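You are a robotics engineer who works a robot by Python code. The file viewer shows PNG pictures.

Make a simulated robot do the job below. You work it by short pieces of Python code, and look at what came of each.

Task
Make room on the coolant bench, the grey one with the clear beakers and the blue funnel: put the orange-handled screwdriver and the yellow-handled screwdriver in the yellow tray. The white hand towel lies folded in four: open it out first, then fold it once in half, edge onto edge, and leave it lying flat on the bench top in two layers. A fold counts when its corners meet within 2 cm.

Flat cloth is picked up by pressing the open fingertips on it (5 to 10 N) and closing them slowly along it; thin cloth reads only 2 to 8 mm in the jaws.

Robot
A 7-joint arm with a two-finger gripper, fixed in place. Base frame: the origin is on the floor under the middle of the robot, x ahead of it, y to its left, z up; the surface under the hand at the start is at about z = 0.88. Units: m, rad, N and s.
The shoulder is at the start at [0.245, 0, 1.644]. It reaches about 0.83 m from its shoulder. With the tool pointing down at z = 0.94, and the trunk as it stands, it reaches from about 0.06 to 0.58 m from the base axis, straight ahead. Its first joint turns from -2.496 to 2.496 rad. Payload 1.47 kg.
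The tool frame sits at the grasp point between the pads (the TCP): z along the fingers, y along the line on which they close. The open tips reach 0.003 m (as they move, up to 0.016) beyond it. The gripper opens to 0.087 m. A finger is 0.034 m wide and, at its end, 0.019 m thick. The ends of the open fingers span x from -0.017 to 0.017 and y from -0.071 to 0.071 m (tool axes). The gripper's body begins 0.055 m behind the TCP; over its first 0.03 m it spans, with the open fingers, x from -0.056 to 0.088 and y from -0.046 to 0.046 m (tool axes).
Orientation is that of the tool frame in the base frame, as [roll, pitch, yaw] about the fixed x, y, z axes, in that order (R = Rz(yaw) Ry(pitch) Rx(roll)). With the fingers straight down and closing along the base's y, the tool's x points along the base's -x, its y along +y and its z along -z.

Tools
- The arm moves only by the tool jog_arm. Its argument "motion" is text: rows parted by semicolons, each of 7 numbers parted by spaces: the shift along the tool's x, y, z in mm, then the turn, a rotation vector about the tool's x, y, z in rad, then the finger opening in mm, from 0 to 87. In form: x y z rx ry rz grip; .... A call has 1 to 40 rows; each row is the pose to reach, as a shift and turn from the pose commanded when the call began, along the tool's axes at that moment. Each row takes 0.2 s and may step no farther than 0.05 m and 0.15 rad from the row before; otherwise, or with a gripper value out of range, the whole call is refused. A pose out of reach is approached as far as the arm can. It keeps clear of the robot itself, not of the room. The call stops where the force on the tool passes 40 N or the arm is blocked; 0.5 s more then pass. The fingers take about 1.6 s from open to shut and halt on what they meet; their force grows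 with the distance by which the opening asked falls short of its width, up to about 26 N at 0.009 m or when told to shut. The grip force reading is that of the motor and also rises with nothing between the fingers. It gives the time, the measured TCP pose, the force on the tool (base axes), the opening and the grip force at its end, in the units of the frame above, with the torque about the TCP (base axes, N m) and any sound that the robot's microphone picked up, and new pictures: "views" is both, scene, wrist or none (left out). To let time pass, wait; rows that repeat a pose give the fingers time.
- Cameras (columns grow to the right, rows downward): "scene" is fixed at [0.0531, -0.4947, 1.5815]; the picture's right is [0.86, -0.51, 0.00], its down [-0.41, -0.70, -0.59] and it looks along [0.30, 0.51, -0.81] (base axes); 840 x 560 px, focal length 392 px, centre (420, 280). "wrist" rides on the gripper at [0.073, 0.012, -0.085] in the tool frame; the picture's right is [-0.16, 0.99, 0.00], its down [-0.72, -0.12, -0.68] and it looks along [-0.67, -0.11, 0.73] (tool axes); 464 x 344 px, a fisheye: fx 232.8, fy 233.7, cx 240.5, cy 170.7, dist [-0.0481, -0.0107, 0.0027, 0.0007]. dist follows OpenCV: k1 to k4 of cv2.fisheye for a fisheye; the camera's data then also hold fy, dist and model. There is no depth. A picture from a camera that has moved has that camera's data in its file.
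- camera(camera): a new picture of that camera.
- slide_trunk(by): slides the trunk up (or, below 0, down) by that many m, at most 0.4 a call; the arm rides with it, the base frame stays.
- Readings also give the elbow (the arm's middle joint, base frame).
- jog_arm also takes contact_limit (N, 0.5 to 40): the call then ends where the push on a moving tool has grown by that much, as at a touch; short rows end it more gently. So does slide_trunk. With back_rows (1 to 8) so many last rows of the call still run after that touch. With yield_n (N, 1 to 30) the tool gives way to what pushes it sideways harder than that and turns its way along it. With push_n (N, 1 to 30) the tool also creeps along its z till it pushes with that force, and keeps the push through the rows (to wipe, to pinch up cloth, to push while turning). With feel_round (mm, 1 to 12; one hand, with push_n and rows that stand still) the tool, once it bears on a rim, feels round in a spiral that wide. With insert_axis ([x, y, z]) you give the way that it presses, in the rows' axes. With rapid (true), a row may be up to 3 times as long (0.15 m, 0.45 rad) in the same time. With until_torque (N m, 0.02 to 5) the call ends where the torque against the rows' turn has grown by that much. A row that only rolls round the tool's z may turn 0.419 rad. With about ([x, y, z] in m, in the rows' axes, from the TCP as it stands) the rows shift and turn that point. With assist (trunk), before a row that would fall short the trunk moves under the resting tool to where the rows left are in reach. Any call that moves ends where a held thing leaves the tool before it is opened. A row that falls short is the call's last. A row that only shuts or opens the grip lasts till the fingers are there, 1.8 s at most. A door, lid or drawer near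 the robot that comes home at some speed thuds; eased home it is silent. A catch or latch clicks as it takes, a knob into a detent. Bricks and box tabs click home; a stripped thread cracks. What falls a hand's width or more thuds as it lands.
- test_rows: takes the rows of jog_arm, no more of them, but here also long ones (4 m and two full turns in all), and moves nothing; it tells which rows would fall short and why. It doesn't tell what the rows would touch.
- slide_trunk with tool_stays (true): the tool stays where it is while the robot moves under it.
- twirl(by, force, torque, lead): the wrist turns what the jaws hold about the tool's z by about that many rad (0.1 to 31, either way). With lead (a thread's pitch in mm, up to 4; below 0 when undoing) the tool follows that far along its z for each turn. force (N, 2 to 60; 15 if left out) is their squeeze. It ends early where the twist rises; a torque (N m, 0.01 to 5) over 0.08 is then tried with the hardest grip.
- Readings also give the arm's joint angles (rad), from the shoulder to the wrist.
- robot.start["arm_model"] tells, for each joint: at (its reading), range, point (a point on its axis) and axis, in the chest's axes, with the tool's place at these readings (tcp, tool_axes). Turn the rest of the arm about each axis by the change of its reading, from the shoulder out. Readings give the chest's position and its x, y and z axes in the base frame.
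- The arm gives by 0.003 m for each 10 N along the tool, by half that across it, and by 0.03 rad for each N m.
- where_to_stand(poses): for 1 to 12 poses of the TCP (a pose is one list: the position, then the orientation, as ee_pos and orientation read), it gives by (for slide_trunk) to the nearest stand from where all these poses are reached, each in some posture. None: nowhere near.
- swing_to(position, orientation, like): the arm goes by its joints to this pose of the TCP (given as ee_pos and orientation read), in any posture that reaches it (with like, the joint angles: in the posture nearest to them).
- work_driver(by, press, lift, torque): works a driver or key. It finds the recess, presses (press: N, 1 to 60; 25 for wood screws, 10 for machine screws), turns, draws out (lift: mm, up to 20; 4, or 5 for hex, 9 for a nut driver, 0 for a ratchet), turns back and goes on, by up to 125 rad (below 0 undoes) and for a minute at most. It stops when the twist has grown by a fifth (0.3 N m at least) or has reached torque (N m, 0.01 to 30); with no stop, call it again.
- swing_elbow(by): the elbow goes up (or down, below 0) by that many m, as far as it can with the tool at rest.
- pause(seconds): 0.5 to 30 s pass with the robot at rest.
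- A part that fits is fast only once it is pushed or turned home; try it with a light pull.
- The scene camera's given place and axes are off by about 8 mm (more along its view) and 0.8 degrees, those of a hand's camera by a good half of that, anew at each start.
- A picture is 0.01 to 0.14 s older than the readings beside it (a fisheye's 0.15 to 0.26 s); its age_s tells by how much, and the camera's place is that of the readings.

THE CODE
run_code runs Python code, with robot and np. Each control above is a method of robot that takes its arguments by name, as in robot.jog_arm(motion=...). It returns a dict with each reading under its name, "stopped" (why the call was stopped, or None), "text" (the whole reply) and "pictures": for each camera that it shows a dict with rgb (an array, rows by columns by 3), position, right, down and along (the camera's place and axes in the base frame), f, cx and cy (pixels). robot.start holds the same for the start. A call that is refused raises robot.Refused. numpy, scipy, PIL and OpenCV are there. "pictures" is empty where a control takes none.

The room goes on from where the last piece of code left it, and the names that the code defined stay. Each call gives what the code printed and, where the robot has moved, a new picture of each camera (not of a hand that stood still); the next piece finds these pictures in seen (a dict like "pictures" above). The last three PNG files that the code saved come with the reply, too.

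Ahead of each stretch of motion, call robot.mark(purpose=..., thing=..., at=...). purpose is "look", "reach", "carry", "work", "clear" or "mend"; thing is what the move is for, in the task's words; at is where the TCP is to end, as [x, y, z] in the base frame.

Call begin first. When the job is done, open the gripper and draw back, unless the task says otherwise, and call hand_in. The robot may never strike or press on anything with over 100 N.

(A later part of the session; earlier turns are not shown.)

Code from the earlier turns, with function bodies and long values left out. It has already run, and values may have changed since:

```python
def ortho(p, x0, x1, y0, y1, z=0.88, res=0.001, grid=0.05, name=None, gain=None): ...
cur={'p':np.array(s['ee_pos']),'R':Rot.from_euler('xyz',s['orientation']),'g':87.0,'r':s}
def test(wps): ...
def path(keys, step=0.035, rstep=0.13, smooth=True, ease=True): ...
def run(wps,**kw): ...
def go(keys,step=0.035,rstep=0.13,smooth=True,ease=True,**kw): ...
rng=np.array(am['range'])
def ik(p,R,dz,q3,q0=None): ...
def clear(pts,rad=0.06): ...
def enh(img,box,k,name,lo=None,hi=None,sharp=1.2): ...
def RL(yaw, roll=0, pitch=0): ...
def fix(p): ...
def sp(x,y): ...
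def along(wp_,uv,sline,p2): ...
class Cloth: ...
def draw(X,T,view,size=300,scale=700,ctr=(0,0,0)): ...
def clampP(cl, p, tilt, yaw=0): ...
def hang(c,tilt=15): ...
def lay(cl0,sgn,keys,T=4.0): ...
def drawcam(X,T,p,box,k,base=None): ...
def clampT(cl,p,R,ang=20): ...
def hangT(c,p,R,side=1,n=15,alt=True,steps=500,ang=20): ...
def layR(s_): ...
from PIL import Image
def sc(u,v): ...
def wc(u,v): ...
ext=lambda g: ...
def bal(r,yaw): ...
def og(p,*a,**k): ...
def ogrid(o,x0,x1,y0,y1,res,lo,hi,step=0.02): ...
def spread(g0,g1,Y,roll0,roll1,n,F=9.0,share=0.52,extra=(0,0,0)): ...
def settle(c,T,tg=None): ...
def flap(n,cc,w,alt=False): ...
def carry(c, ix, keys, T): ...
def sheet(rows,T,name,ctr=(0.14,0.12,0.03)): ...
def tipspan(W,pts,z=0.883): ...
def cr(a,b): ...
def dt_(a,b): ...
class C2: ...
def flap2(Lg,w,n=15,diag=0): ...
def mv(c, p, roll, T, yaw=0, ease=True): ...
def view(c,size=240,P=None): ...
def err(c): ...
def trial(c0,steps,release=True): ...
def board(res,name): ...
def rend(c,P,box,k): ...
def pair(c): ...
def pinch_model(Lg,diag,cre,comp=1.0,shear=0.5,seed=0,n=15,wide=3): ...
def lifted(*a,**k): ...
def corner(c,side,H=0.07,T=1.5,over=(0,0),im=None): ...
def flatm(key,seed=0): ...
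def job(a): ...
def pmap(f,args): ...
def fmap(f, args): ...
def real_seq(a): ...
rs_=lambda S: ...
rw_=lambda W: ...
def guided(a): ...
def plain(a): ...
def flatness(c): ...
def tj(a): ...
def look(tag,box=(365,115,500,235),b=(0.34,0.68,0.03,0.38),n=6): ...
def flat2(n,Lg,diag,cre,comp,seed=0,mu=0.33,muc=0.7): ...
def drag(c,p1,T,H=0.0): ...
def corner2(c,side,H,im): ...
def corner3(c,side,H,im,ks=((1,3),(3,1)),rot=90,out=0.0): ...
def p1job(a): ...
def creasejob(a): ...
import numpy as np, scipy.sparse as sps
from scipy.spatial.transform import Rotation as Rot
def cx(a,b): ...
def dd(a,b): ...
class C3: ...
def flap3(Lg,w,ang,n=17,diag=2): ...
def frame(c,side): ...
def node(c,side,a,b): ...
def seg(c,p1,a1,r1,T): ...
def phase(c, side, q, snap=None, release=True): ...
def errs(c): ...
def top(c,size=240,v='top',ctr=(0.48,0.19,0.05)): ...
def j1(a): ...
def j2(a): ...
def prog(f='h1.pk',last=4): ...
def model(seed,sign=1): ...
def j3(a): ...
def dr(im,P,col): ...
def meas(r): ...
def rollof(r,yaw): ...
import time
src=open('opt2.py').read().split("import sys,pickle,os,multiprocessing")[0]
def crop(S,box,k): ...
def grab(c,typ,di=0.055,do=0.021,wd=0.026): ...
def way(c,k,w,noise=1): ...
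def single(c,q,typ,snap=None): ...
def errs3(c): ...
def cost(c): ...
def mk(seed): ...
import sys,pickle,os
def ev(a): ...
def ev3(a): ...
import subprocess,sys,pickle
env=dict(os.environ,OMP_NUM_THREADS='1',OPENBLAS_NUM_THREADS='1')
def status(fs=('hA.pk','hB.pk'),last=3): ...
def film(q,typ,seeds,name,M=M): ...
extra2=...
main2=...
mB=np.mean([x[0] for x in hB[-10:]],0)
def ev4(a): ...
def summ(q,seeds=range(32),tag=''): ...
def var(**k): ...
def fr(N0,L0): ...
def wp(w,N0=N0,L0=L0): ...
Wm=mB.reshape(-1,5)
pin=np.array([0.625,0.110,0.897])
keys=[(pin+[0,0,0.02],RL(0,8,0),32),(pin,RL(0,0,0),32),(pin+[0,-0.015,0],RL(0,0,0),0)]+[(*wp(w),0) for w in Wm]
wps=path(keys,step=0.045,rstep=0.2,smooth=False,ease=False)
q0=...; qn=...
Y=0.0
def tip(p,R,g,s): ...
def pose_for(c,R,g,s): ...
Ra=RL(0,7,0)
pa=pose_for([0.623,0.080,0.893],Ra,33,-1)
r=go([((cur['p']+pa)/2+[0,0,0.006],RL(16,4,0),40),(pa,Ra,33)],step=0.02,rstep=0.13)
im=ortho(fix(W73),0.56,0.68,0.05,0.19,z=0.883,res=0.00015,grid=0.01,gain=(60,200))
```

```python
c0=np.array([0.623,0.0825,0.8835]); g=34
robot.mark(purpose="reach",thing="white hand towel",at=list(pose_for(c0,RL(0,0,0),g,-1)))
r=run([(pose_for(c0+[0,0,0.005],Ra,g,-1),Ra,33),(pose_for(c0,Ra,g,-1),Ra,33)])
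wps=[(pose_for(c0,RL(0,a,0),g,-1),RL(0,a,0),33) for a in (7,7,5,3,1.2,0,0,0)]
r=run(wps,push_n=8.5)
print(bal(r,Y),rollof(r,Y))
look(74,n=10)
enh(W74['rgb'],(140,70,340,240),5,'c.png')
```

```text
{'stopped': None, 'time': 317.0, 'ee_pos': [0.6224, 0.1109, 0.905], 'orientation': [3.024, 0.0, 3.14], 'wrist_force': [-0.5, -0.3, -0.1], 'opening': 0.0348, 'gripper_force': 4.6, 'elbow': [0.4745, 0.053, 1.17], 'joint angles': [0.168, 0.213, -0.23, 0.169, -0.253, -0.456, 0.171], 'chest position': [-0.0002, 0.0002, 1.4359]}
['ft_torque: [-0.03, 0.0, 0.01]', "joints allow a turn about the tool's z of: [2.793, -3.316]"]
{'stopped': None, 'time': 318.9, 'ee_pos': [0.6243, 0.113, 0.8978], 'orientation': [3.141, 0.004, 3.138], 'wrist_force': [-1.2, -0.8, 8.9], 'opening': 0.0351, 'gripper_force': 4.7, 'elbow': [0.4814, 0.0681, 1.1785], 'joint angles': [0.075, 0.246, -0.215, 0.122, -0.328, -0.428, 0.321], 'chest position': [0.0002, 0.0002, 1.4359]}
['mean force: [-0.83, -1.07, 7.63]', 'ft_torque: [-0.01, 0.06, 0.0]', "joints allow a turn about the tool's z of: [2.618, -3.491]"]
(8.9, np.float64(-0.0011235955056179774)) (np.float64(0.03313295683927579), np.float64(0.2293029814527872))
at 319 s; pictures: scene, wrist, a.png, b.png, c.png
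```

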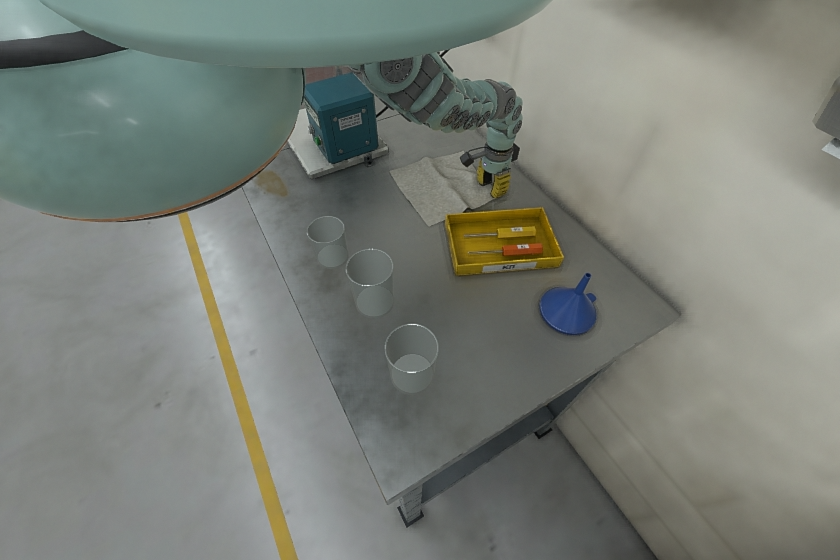

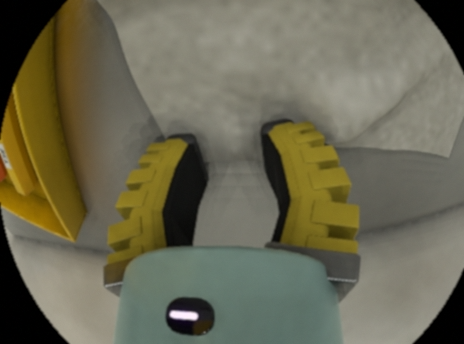

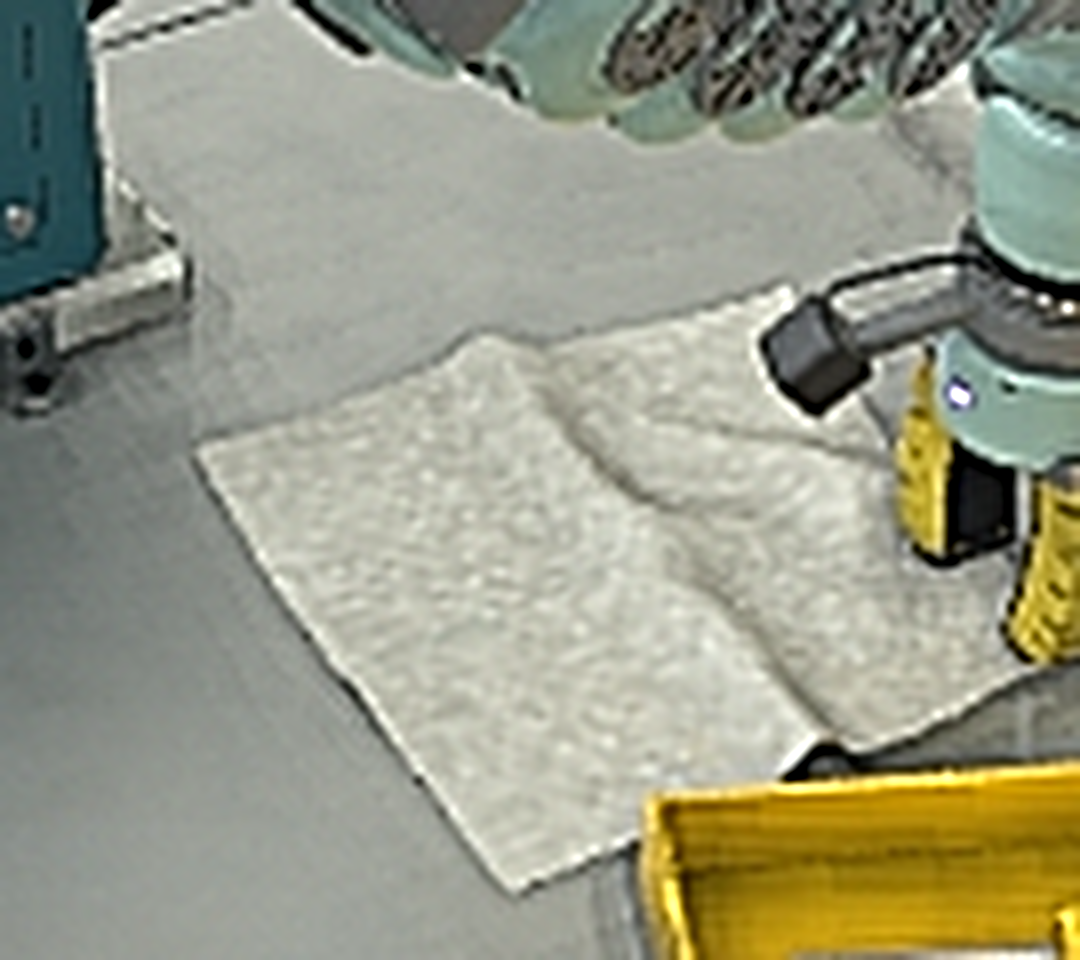

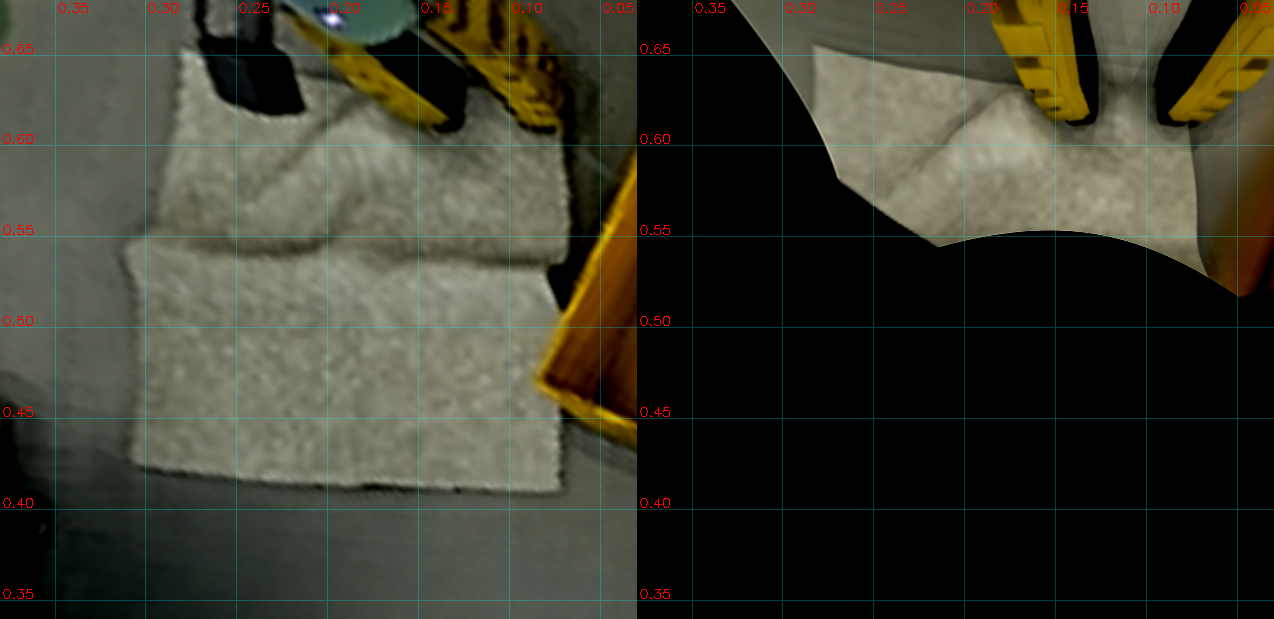

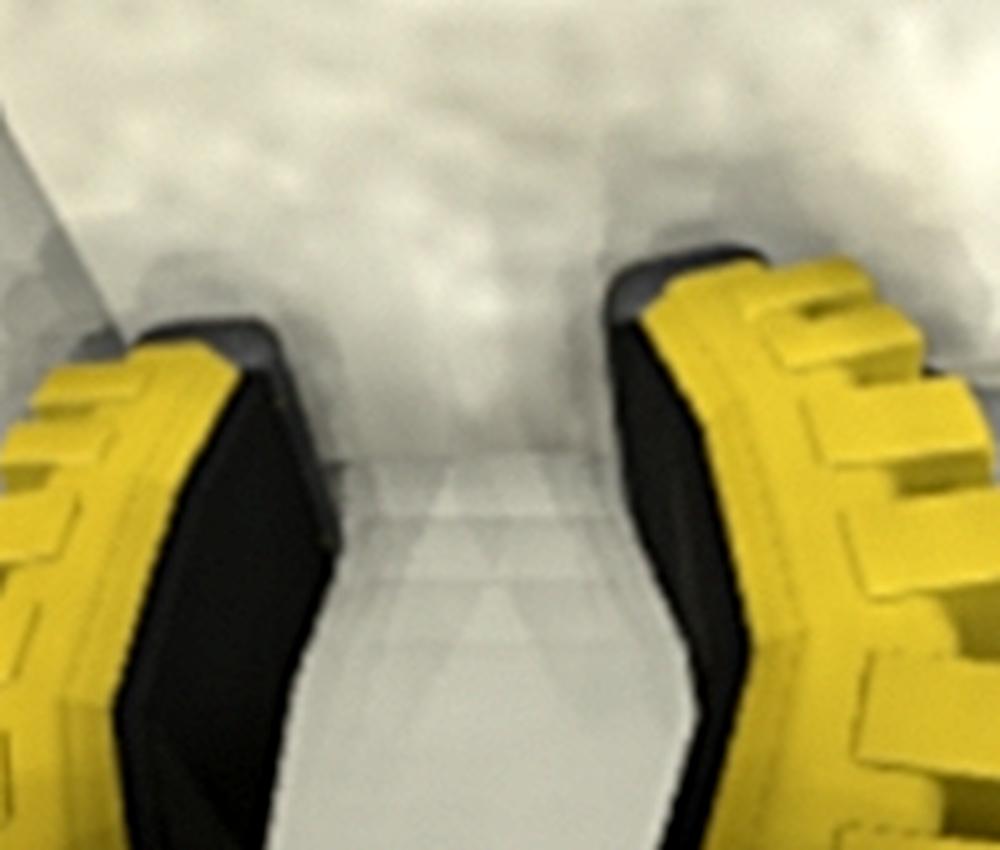

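```python
robot.mark(purpose="reach",thing="white hand towel",at=[0.624,0.102,0.897])
r=spread(34,18,Y,0,0,4,F=8.5,share=0.35)
print(bal(r,Y),rollof(r,Y))
look(75,n=10)
enh(W75['rgb'],(140,70,340,240),5,'c.png')
```

```text
{'stopped': None, 'time': 320.3, 'ee_pos': [0.6245, 0.1106, 0.896], 'orientation': [3.14, 0.002, -3.138], 'wrist_force': [0.4, 1.5, 7.4], 'opening': 0.02, 'gripper_force': 4.9, 'elbow': [0.4844, 0.0666, 1.1808], 'joint angles': [0.082, 0.243, -0.213, 0.126, -0.326, -0.431, 0.298], 'chest position': [0.0003, 0.0004, 1.4359]}
['ft_torque: [0.06, 0.07, -0.03]', "joints allow a turn about the tool's z of: [2.618, -3.491]"]
(7.4, np.float64(0.008108108108108107)) (np.float64(0.09166338753427002), np.float64(0.1142627606117903))
at 320 s; pictures: scene, wrist, a.png, b.png, c.png
```

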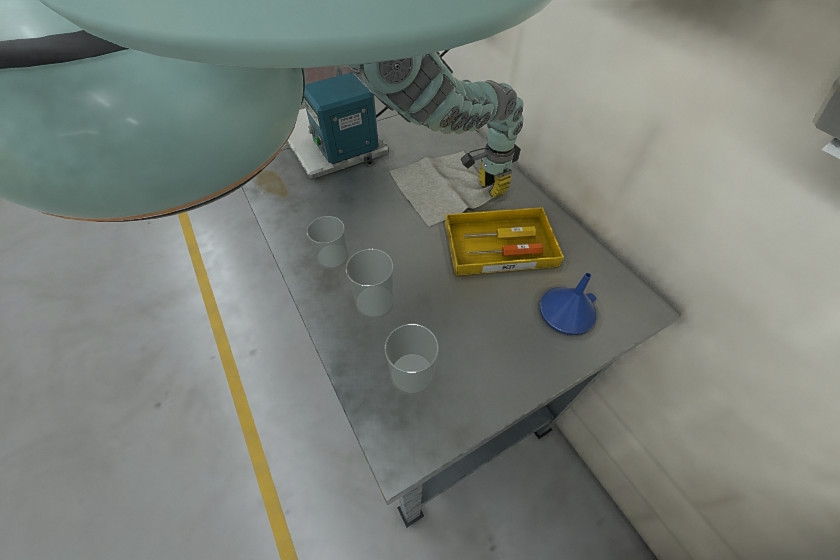

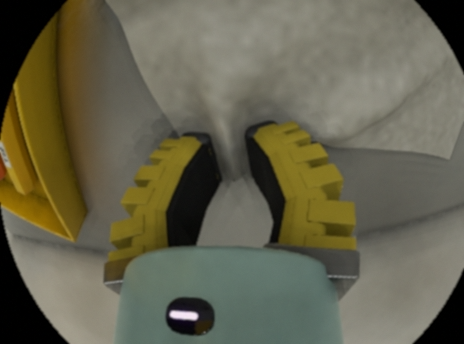

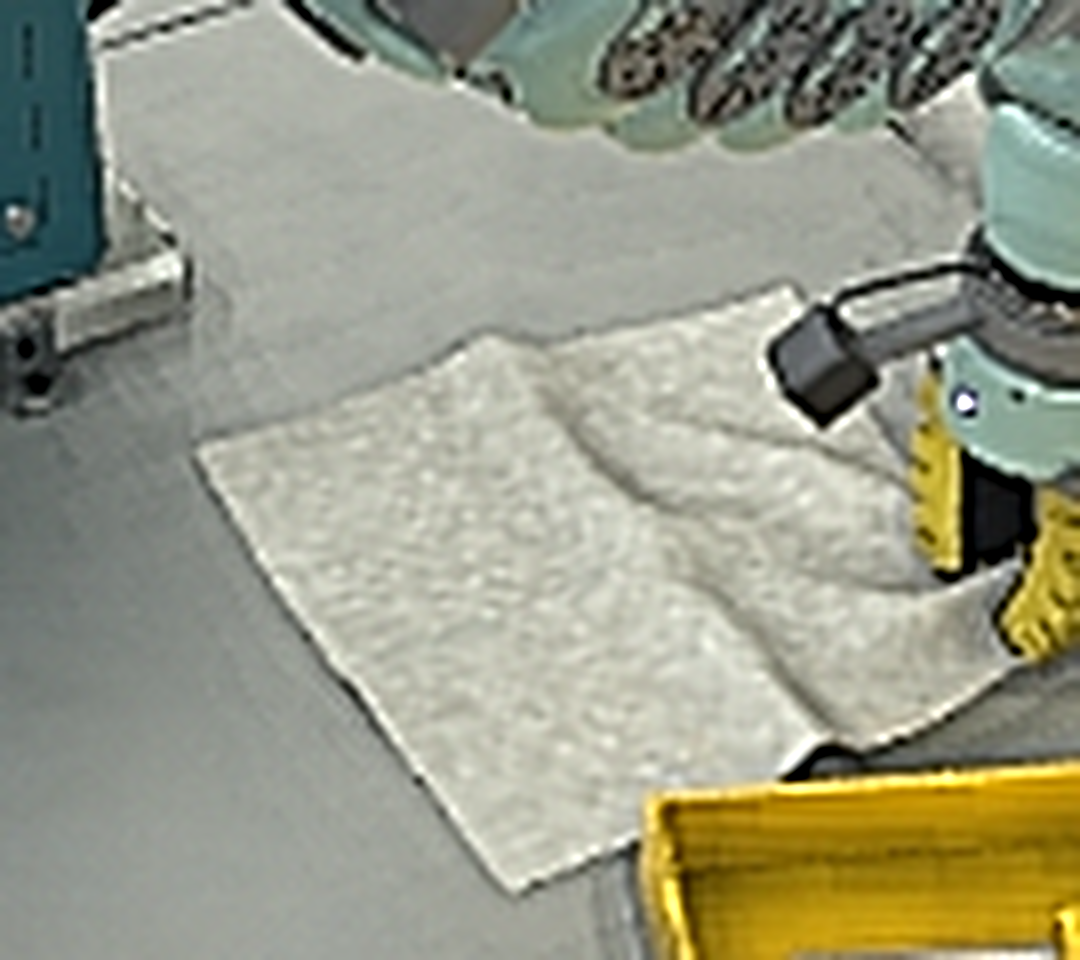

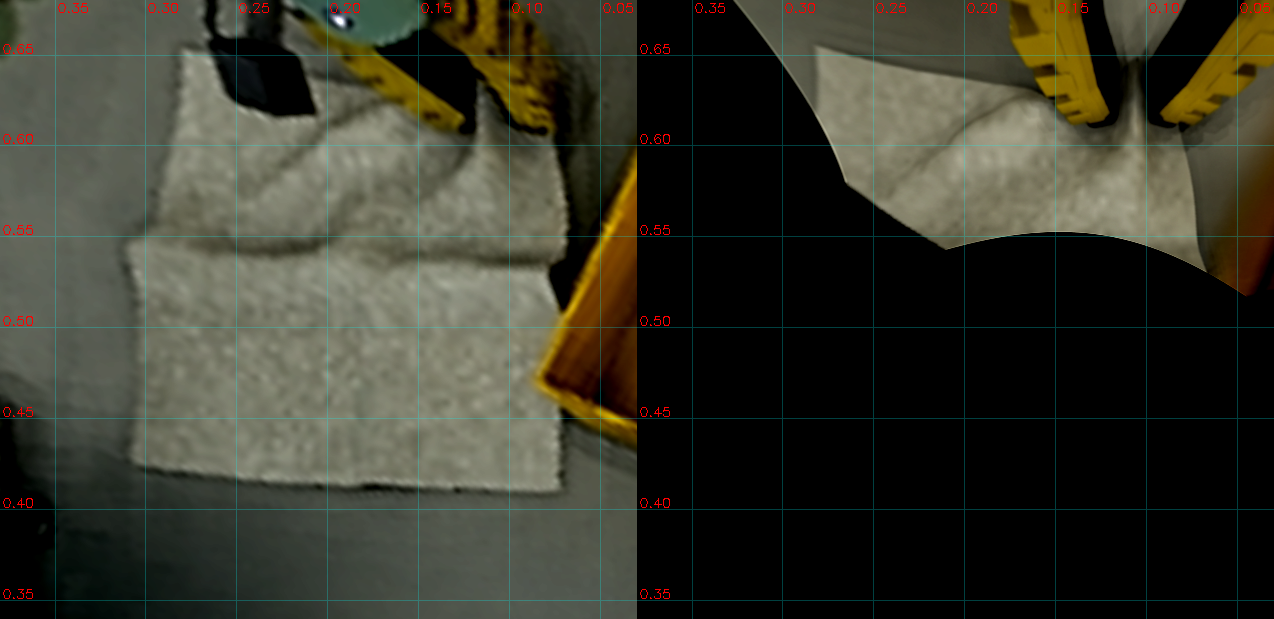

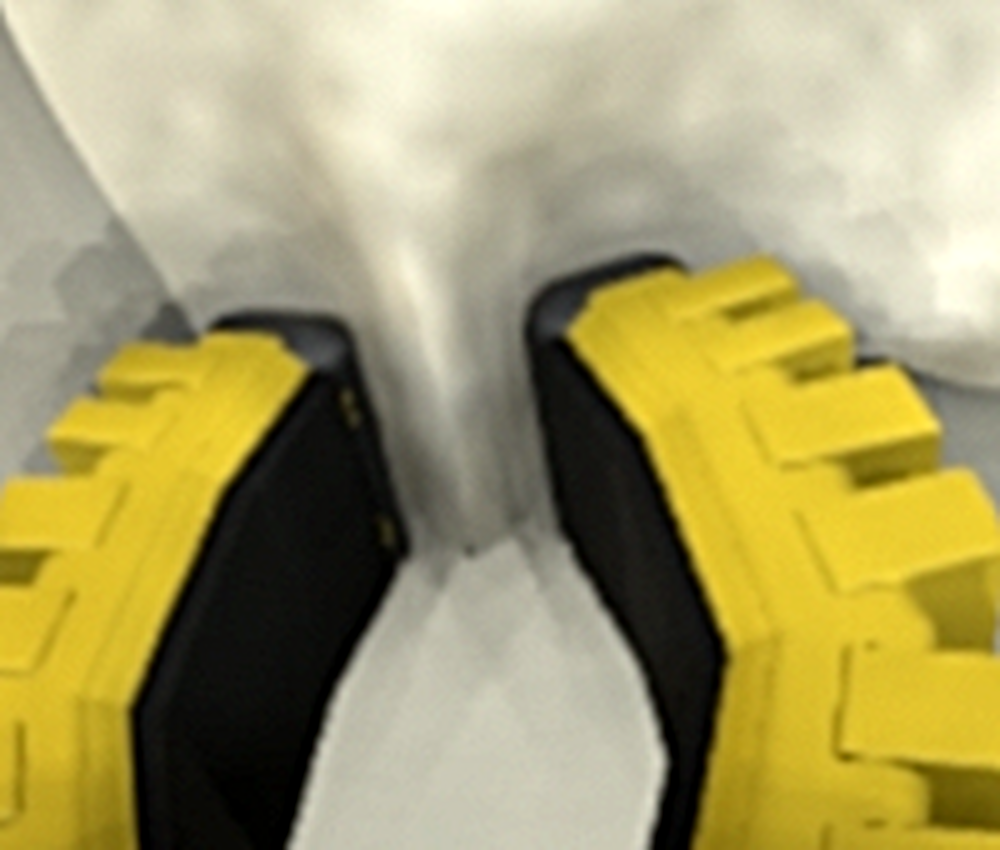

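```python
p0=cur['p'].copy(); R0_=RL(0,0,0)
r=run([(p0,R0_,14.5),(p0+[0,-0.002,0],R0_,10),(p0+[0,-0.0035,0],R0_,10)],push_n=7.5)
p0=cur['p'].copy()
r=run([(p0,R0_,0),(p0,R0_,0),(p0+[0,0,0.001],R0_,0)])
look(76,n=10)
enh(W76['rgb'],(140,70,340,240),5,'c.png')
```

```text
{'stopped': None, 'time': 321.3, 'ee_pos': [0.625, 0.1061, 0.8963], 'orientation': [3.141, -0.002, 3.138], 'wrist_force': [-0.1, 1.9, 6.1], 'opening': 0.0127, 'gripper_force': 5.2, 'elbow': [0.4789, 0.0647, 1.1784], 'joint angles': [0.087, 0.241, -0.211, 0.127, -0.323, -0.433, 0.295], 'chest position': [0.0002, 0.0004, 1.4358]}
['ft_torque: [0.04, 0.01, -0.02]', "joints allow a turn about the tool's z of: [2.618, -3.491]"]
{'stopped': None, 'time': 322.5, 'ee_pos': [0.622, 0.1059, 0.8962], 'orientation': [3.141, -0.004, -3.136], 'wrist_force': [-0.3, 0.9, 3.9], 'opening': 0.0021, 'gripper_force': 7.4, 'elbow': [0.4816, 0.0609, 1.1767], 'joint angles': [0.089, 0.239, -0.211, 0.131, -0.326, -0.435, 0.281], 'chest position': [-0.0, 0.0003, 1.4358]}
['ft_torque: [0.0, 0.0, -0.02]', "joints allow a turn about the tool's z of: [2.618, -3.491]"]
at 323 s; pictures: scene, wrist, a.png, b.png, c.png
```

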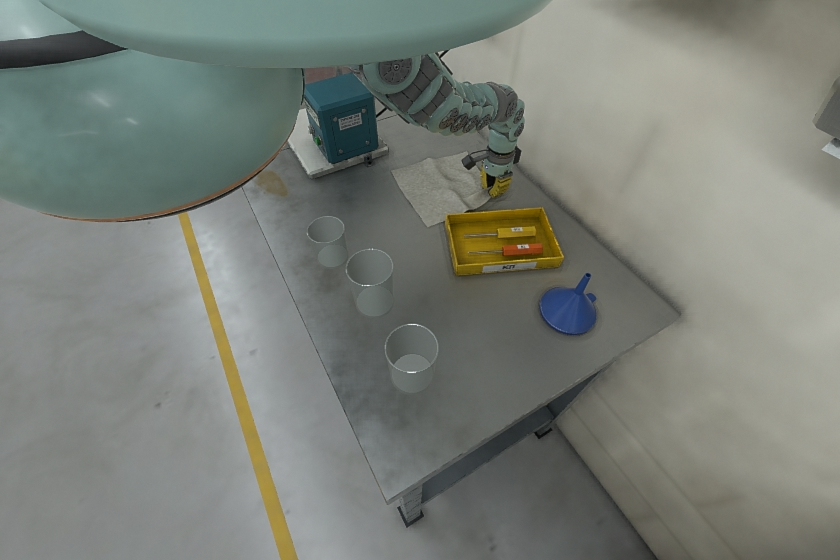

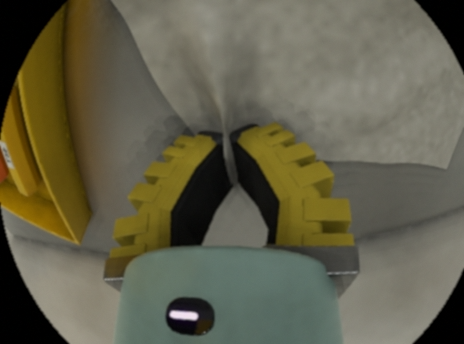

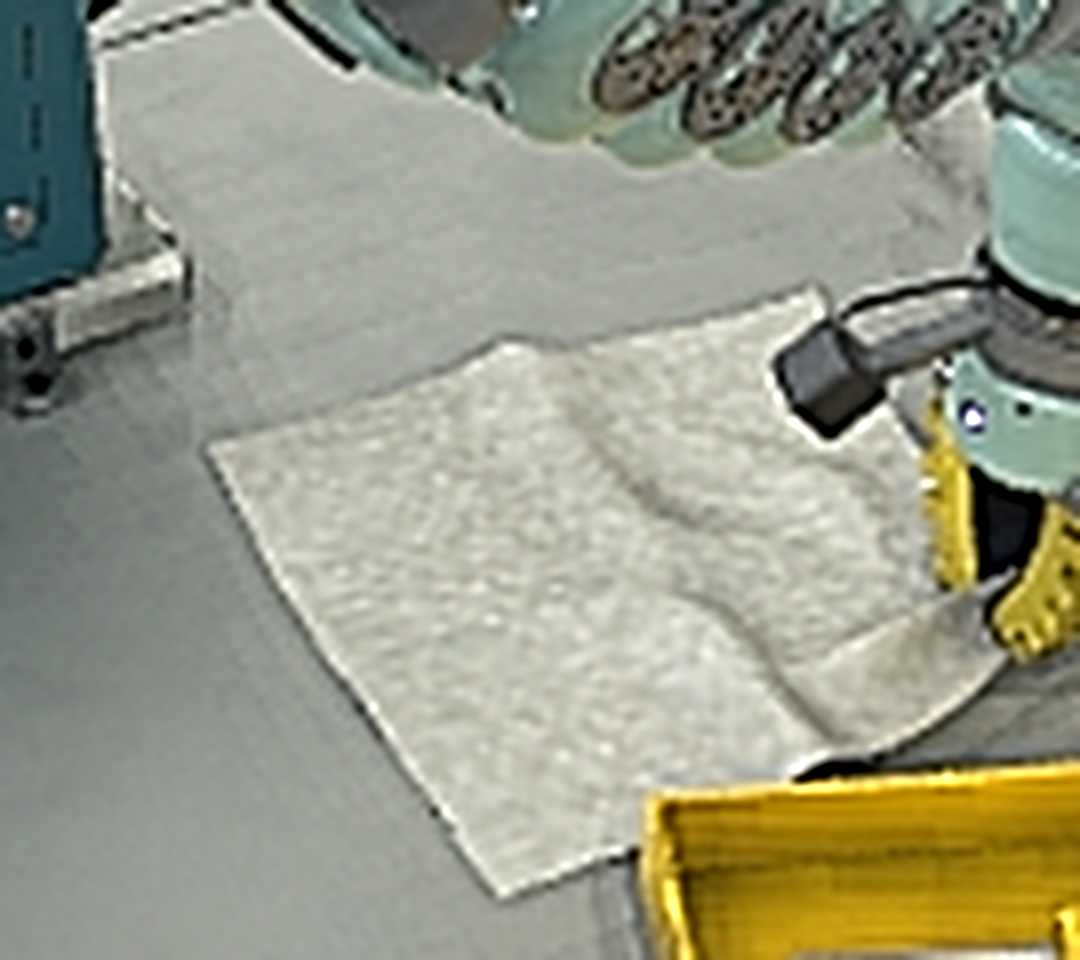

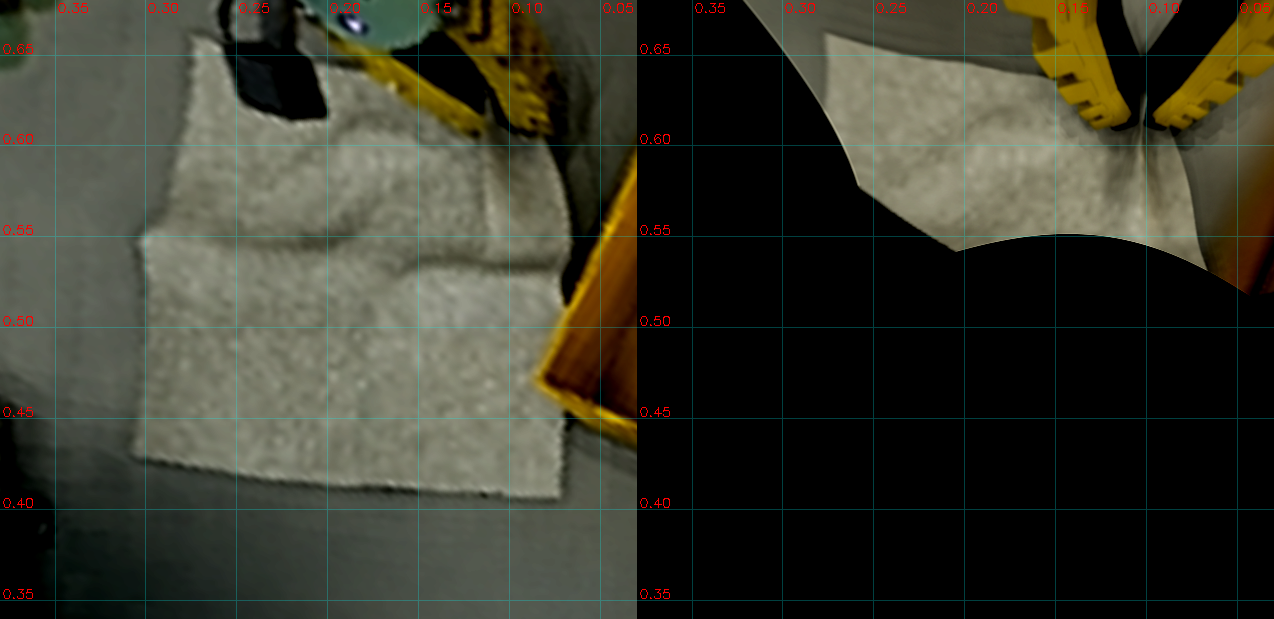

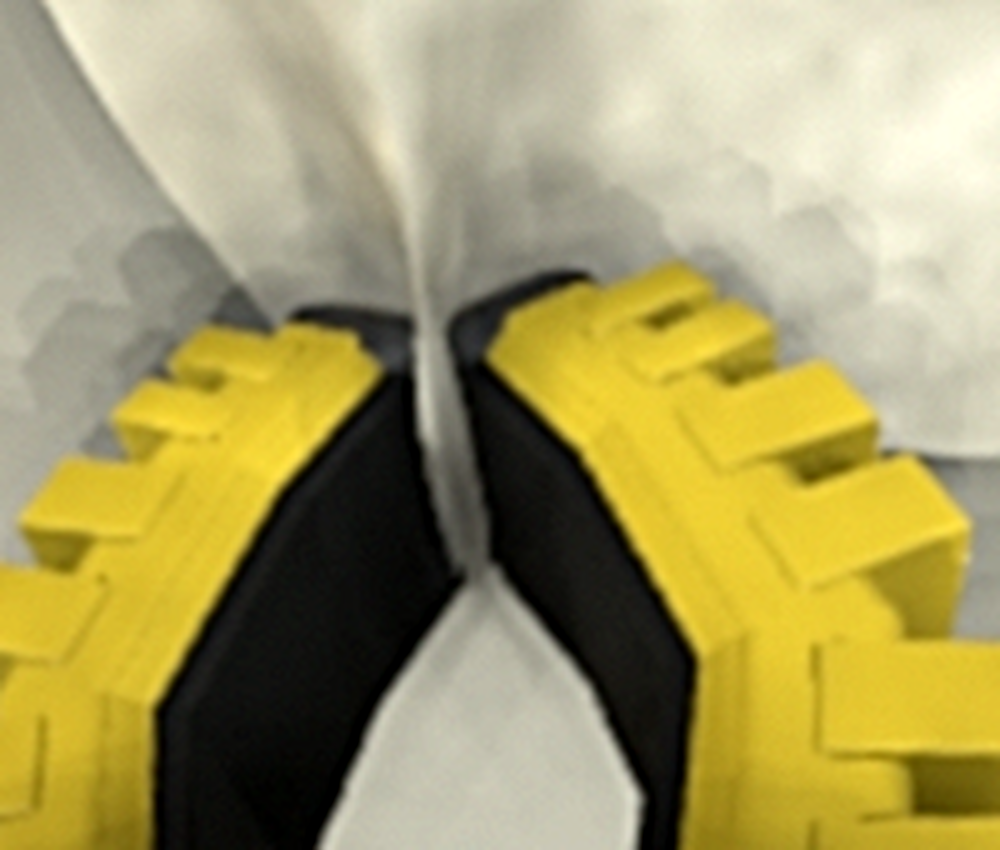

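```python
extra3=extra2+'''
def mk(seed,diag=None):
    r=np.random.RandomState(seed);fine=seed%2==1;dg=[2,1,0,1][(seed//2)%4] if diag is None else diag
    c=C3(n=21 if fine else 17,dt=4e-4 if fine else 5e-4,Lg=r.uniform(0.009,0.012) if fine else r.uniform(0.0105,0.0135),diag=dg,cre=r.uniform(1.2,2.2),comp=np.exp(r.uniform(np.log(0.04),np.log(0.4))),shear=np.exp(r.uniform(np.log(0.1),np.log(0.5))),muc=r.uniform(0.45,0.85),mu=r.uniform(0.28,0.38),seed=seed)
    u=c.uv-0.119;a=0.0065-0.018*(u[:,1]+0.119);b=0.001
    c.X[0]-=a*np.tanh(u[:,0]/0.014);c.X[1]-=b*np.tanh(u[:,1]/0.014)
    c.X[2]+=np.maximum(np.sqrt(a*0.028)*np.exp(-(u[:,0]/0.013)**2),np.sqrt(b*0.028)*np.exp(-(u[:,1]/0.013)**2))
    c.lp=np.linalg.norm(c.x[c.e0]-c.x[c.e1],axis=1);c.bend();c.damp=20;c.run(0.12);c.damp=2.5;c.noise=r.randn(8,3)*[0.004,0.004,0.002];c.di=0.053;c.dg=dg;return c
def grab(c,typ,di=0.055):
    h=c.h
    if c.n==21: ko,ki,nb,z0=2,4,2,-0.008
    else: ko,ki,nb,z0=2,3,2,-0.003
    kc=(ki+ko)/2;ks=[];loc=[]
    for k in range(ko,ki+1):
        for b in range(nb+1):
            z=z0+(ki-kc-abs(k-kc))*h*0.98;w=b*h-0.012
            ks.append((b,k));loc.append([-np.sign(k-kc)*(0.0018 if c.n==21 else h*0.45),-w,z])
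    ix=np.array([node(c,0,*k) for k in ks]);x0=c.x[ix].copy();loc=np.array(loc);a=-np.pi/2
    p=x0.mean(0);p[2]=0.016;p[1]-=0.008
    c.P=ix;c.hp=p;c.ha=a;c.a0=a;c.hr=0.;c.loc=loc
    x1=p+Rot.from_euler('z',a).apply(loc);c.run(0.3,lambda f:x0+(x1-x0)*np.array([f,f,f**0.5]))
'''
M={};exec(src+extra3,M)
R=summ(mB,range(48),'base')
for s,(e,v,st,di,n) in enumerate(R): print(s,n,[2,1,0,1][(s//2)%4],e.round(0),round(v),'T@W2',st[1].round(0),'T@W3',st[2].round(0))
film(mB,1,[2,3,6,7,11],'a.png',M)
```

```text
base cost 52 flip 38 / 48 in20 14 Tmean [ 5. 11.] sd [20.  6.] lipopen 0 mid 8.0
0 17 2 [ 5. 76. 47. 65. -7.  2.] 78 T@W2 [211.  58.   0.] T@W3 [144.  56.   0.]
1 21 2 [ 6. 61. -4. 14. -6. -6.] 37 T@W2 [195.   2.   0.] T@W3 [ 83. -18.   0.]
2 17 1 [  2.  67. -23.  19.  -1.  -8.] 51 T@W2 [206.  63.  -0.] T@W3 [146.  70.  -0.]
3 21 1 [ 7. 71. 19. 10. -6. -1.] 45 T@W2 [193.  -7.   0.] T@W3 [ 89. -19.   0.]
4 17 0 [ 3. 60.  6. -1. -1. -0.] 31 T@W2 [208.  13.   2.] T@W3 [ 91. -18.   0.]
5 21 0 [ 4. 70. 19.  6.  4. -4.] 43 T@W2 [200.   2.   0.] T@W3 [ 90. -15.   0.]
6 17 1 [40. 83. 71. 13. 31. -3.] 91 T@W2 [185.  -1.   0.] T@W3 [115.  -9.   0.]
7 21 1 [ -9.  70.  47.  23. -12.   1.] 66 T@W2 [192.   6.   0.] T@W3 [96. -6.  0.]
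8 17 2 [ 9. 88. 15.  0. -4.  8.] 46 T@W2 [213.  25.  19.] T@W3 [117.  -3.   3.]
9 21 2 [12. 70. -0. 10. -2.  2.] 33 T@W2 [199.   4.   0.] T@W3 [ 80. -21.   0.]
10 17 1 [ 3. 75. 66. 38. -4. -9.] 80 T@W2 [202.  38.   3.] T@W3 [147.  33.  14.]
11 21 1 [ -8.  66.  46.  19. -14.  -4.] 67 T@W2 [195.   2.   0.] T@W3 [109.  -4.   0.]
12 17 0 [10. 89. 30.  2.  0. -5.] 55 T@W2 [187.  -9.   0.] T@W3 [ 82. -15.   0.]
13 21 0 [ 4. 78.  2.  5.  1.  0.] 32 T@W2 [209.  10.   5.] T@W3 [ 76. -16.  -0.]
14 17 1 [ 11.  73. -19.  19.   2.  -8.] 52 T@W2 [187.   2.   0.] T@W3 [ 96. -11.   0.]
15 21 1 [13. 64. 15. 12.  2. -8.] 42 T@W2 [181. -15.   0.] T@W3 [ 86. -21.   0.]
16 17 2 [ 7. 79. 30. 28.  2. -8.] 60 T@W2 [178.  -6.  18.] T@W3 [107.   5.  -0.]
17 21 2 [ 8. 69. 24. 11.  5. -7.] 49 T@W2 [195.  -4.  -0.] T@W3 [107. -18.  -0.]
18 17 1 [ 13.  74. -10.  16.   6.  -7.] 48 T@W2 [184.   3.   0.] T@W3 [106.  -6.  -0.]
19 21 1 [ 7. 69. 19.  7. -0. -7.] 43 T@W2 [180. -13.   0.] T@W3 [ 82. -17.   0.]
20 17 0 [ 12.  73. -28.  19.  -0.  -4.] 56 T@W2 [174.  -7.  36.] T@W3 [ 73. -21.   0.]
21 21 0 [11. 70. 40.  5.  9. -8.] 61 T@W2 [198.  10.   0.] T@W3 [114.  -5.   0.]
22 17 1 [ 3. 81. 71. 22. -2. -1.] 74 T@W2 [192.  31.  11.] T@W3 [114.  -4.   0.]
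23 21 1 [ -8.  57. -23.  15.  -5.  -5.] 47 T@W2 [195.   2.   0.] T@W3 [ 77. -22.   0.]
24 17 2 [  3.  73. -19.  19. -10.   3.] 52 T@W2 [198.  66.  -0.] T@W3 [118.  48.  10.]
25 21 2 [ 7. 48.  3.  9. -6. -4.] 30 T@W2 [200.  -3.   0.] T@W3 [ 96. -12.   2.]
26 17 1 [-7. 46. 81. 42. -7. -6.] 78 T@W2 [188.  12.   0.] T@W3 [122.  18.   5.]
27 21 1 [ -8.  54. -25.  16.  -6.  -6.] 49 T@W2 [195.   3.   0.] T@W3 [ 86. -10.   0.]
28 17 0 [ 11.  84.  54.  11.   6. -10.] 73 T@W2 [194.   2.   0.] T@W3 [96. -1.  2.]
29 21 0 [14. 71. 24.  8.  7. -5.] 48 T@W2 [202.  -4.   0.] T@W3 [ 90. -17.   0.]
30 17 1 [31. 77. 48. 16. 25. -4.] 76 T@W2 [186.   1.   0.] T@W3 [102.  -5.   0.]
31 21 1 [ -8.  56. -25.  16.  -6.  -5.] 50 T@W2 [186.  -4.  -0.] T@W3 [ 78. -22.  -0.]
32 17 2 [ 9. 76. -6.  9.  2. -3.] 37 T@W2 [195.  69.   0.] T@W3 [129.  57.  16.]
33 21 2 [ 1. 74. 23.  4. -1. -4.] 45 T@W2 [202.   2.   0.] T@W3 [ 98. -19.   0.]
34 17 1 [  5.  75.  -4.  15.   1. -11.] 44 T@W2 [191.  15.   0.] T@W3 [108.   4.   1.]
35 21 1 [ 9. 72. 26.  8. -9.  0.] 50 T@W2 [199.  -4.  -0.] T@W3 [ 91. -14.  -0.]
36 17 0 [24. 83. 32. -1.  6. -3.] 55 T@W2 [170. -19.  23.] T@W3 [ 74. -16.   0.]
37 21 0 [21. 77. 26.  6.  2. -4.] 48 T@W2 [191. -12.   0.] T@W3 [ 90. -19.   0.]
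38 17 1 [ 22.  86. 101.  46.  -3.   4.] 93 T@W2 [189.  30.   0.] T@W3 [134.  20.   0.]
39 21 1 [ -4.  57. -17.  14.  -2.  -5.] 43 T@W2 [197.   1.   0.] T@W3 [ 70. -24.   0.]
40 17 2 [ 18.  70. -10.  14.   6.  -0.] 43 T@W2 [192.  -0.  27.] T@W3 [101. -15.   0.]
41 21 2 [ -0.  56. -18.  16.   0.  -8.] 43 T@W2 [201.  -2.   0.] T@W3 [ 77. -18.   0.]
42 17 1 [ 1. 65. 24. 14. -3. -2.] 46 T@W2 [175.   9.   0.] T@W3 [108.  -1.   0.]
43 21 1 [  8.  71.  19.   8. -13.   5.] 49 T@W2 [187. -13.   0.] T@W3 [ 72. -18.   0.]
44 17 0 [18. 75.  0.  8. -0. -6.] 37 T@W2 [195.  24.  17.] T@W3 [ 58. -22.   0.]
45 21 0 [ 8. 71. 40.  8.  5. -7.] 59 T@W2 [201.  -1.   0.] T@W3 [100. -13.   0.]
46 17 1 [  5.  72.   8.  13.   2. -10.] 44 T@W2 [186.   0.   0.] T@W3 [ 93. -13.   0.]
47 21 1 [-3. 65. -6. 10. -1. -3.] 34 T@W2 [195.   1.   0.] T@W3 [ 82. -23.   0.]
2 17 [  2.  67. -23.  19.  -1.  -8.] 51
3 21 [ 7. 71. 19. 10. -6. -1.] 45
6 17 [40. 83. 71. 13. 31. -3.] 91
7 21 [ -9.  70.  47.  23. -12.   1.] 66
11 21 [ -8.  66.  46.  19. -14.  -4.] 67
at 323 s; pictures: a.png
```

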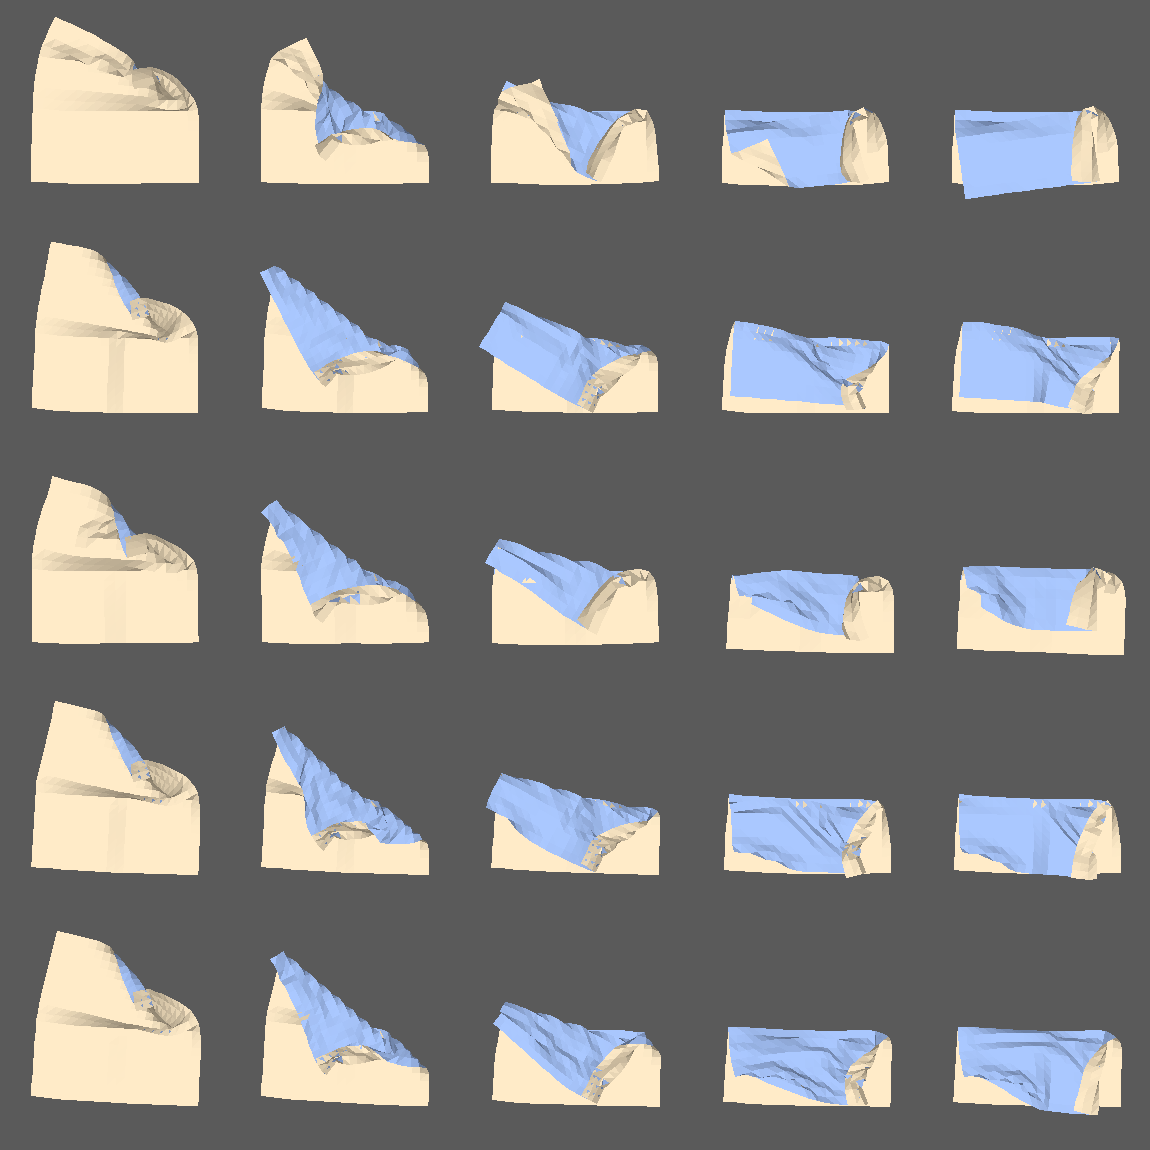

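```python
cost3='''
def cost(c):
    e=errs3(c);a,b,m=np.hypot(e[0],e[1]),np.hypot(e[2],e[3]),np.hypot(e[4],e[5]);n=c.n
    N,L=c.x[0,:2],c.x[n-1,:2];w=238-np.linalg.norm(N-L)*1000
    f=lambda v:60*np.log1p(v/60)
    X=c.x.reshape(n,n,3);k=int(round(0.07/c.h));top=X[n//2+2:,k:];bot=X[:n//2-1,k:][::-1]
    dev=np.linalg.norm((top-bot)[...,:2],axis=2).mean()*1000
    return 0.25*f(a)+0.4*f(m)+f(b)+0.6*f(dev)+0.5*max(w,0)+0.3*max(c.x[:,2].max()*1000-20,0)
'''
open('m3.py','w').write(src+extra3+cost3+main2)
M={};exec(src+extra3+cost3,M)
W_=mB.reshape(-1,5); m5=np.vstack([W_[0],(W_[0]+W_[1])/2+[0,0.005,0.008,0,0],W_[1]+[0,0,0.015,0,0],W_[2]+[-0.004,0,0,0,0],W_[3]+[-0.002,0,0,-0.025,0]]).ravel()
sd=np.tile([0.016,0.016,0.018,0.03,0.028],5); sd[20:25]=[0.004,0.006,0.004,0.02,0.025]
pickle.dump(dict(m=m5,sd=sd,gens=30,ns=6,typ=1,seed=4),open('cfgB.pk','wb'))
os.rename('hB.pk','hB1.pk')
PB=subprocess.Popen([sys.executable,'m3.py','cfgB.pk','hB.pk'],stdout=open('oB.log','w'),stderr=subprocess.STDOUT,env=env,start_new_session=True)
time.sleep(280); status()
```

```text
hB.pk 2 [56, 65]
[[142.  84.  51. 189.  79.]
 [ 90. 131.  64. 221. 106.]
 [ 35. 142.  49. 240.  88.]
 [  3. 101.  17. 301.  37.]
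 [  8.  40.  28. 330.  38.]]
[[16. 16. 18. 31. 28.]
 [15. 16. 17. 29. 29.]
 [17. 15. 18. 28. 29.]
 [15. 16. 19. 31. 26.]
 [ 4.  6.  4. 19. 24.]]
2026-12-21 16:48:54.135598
at 323 s; pictures: none, as the robot has not moved
```

```python
time.sleep(295)
```

```text
at 323 s; pictures: none, as the robot has not moved
```

```python
time.sleep(295)
```

```text
at 323 s; pictures: none, as the robot has not moved
```

```python
time.sleep(295)
```

```text
at 323 s; pictures: none, as the robot has not moved
```

```python
time.sleep(295)
```

```text
at 323 s; pictures: none, as the robot has not moved
```

```python
time.sleep(295); status()
```

```text
hB.pk 14 [56, 65, 47, 47, 47, 47, 55, 46, 46, 54, 52, 50, 52, 45]
[[130.  68.  29. 207. 139.]
 [ 83. 136.  38. 167. 111.]
 [  9. 135.   2. 290.  85.]
 [ -4.  92.  31. 311.  46.]
 [  7.  42.  28. 317. 102.]]
[[14. 13. 14. 27. 23.]
 [12. 13. 16. 34. 31.]
 [17. 14. 18. 30. 26.]
 [12. 13. 22. 28. 26.]
 [ 4.  5.  4. 18. 26.]]
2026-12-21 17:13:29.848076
at 323 s; pictures: none, as the robot has not moved
```

```python
time.sleep(295)
```

```text
at 323 s; pictures: none, as the robot has not moved
```

```python
time.sleep(295)
```

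```text
at 323 s; pictures: none, as the robot has not moved
```

```python
time.sleep(295)
```

```text
at 323 s; pictures: none, as the robot has not moved
```

```python
time.sleep(295)
```

```text
at 323 s; pictures: none, as the robot has not moved
```

```python
time.sleep(295); status()
```

```text
hB.pk 26 [56, 65, 47, 47, 47, 47, 55, 46, 46, 54, 52, 50, 52, 45, 46, 49, 41, 50, 51, 51, 46, 59, 50, 55, 46, 45]
[[142.  80.  36. 180. 137.]
 [ 62. 161.  34. 155. 117.]
 [-13. 137. -11. 306.  82.]
 [ -3. 103.  23. 321.  93.]
 [  7.  40.  33. 317.  86.]]
[[14. 12. 12. 22. 20.]
 [11. 11. 14. 34. 30.]
 [15. 14. 17. 31. 23.]
 [11. 12. 19. 28. 26.]
 [ 3.  5.  4. 14. 23.]]
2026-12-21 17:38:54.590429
at 323 s; pictures: none, as the robot has not moved
```

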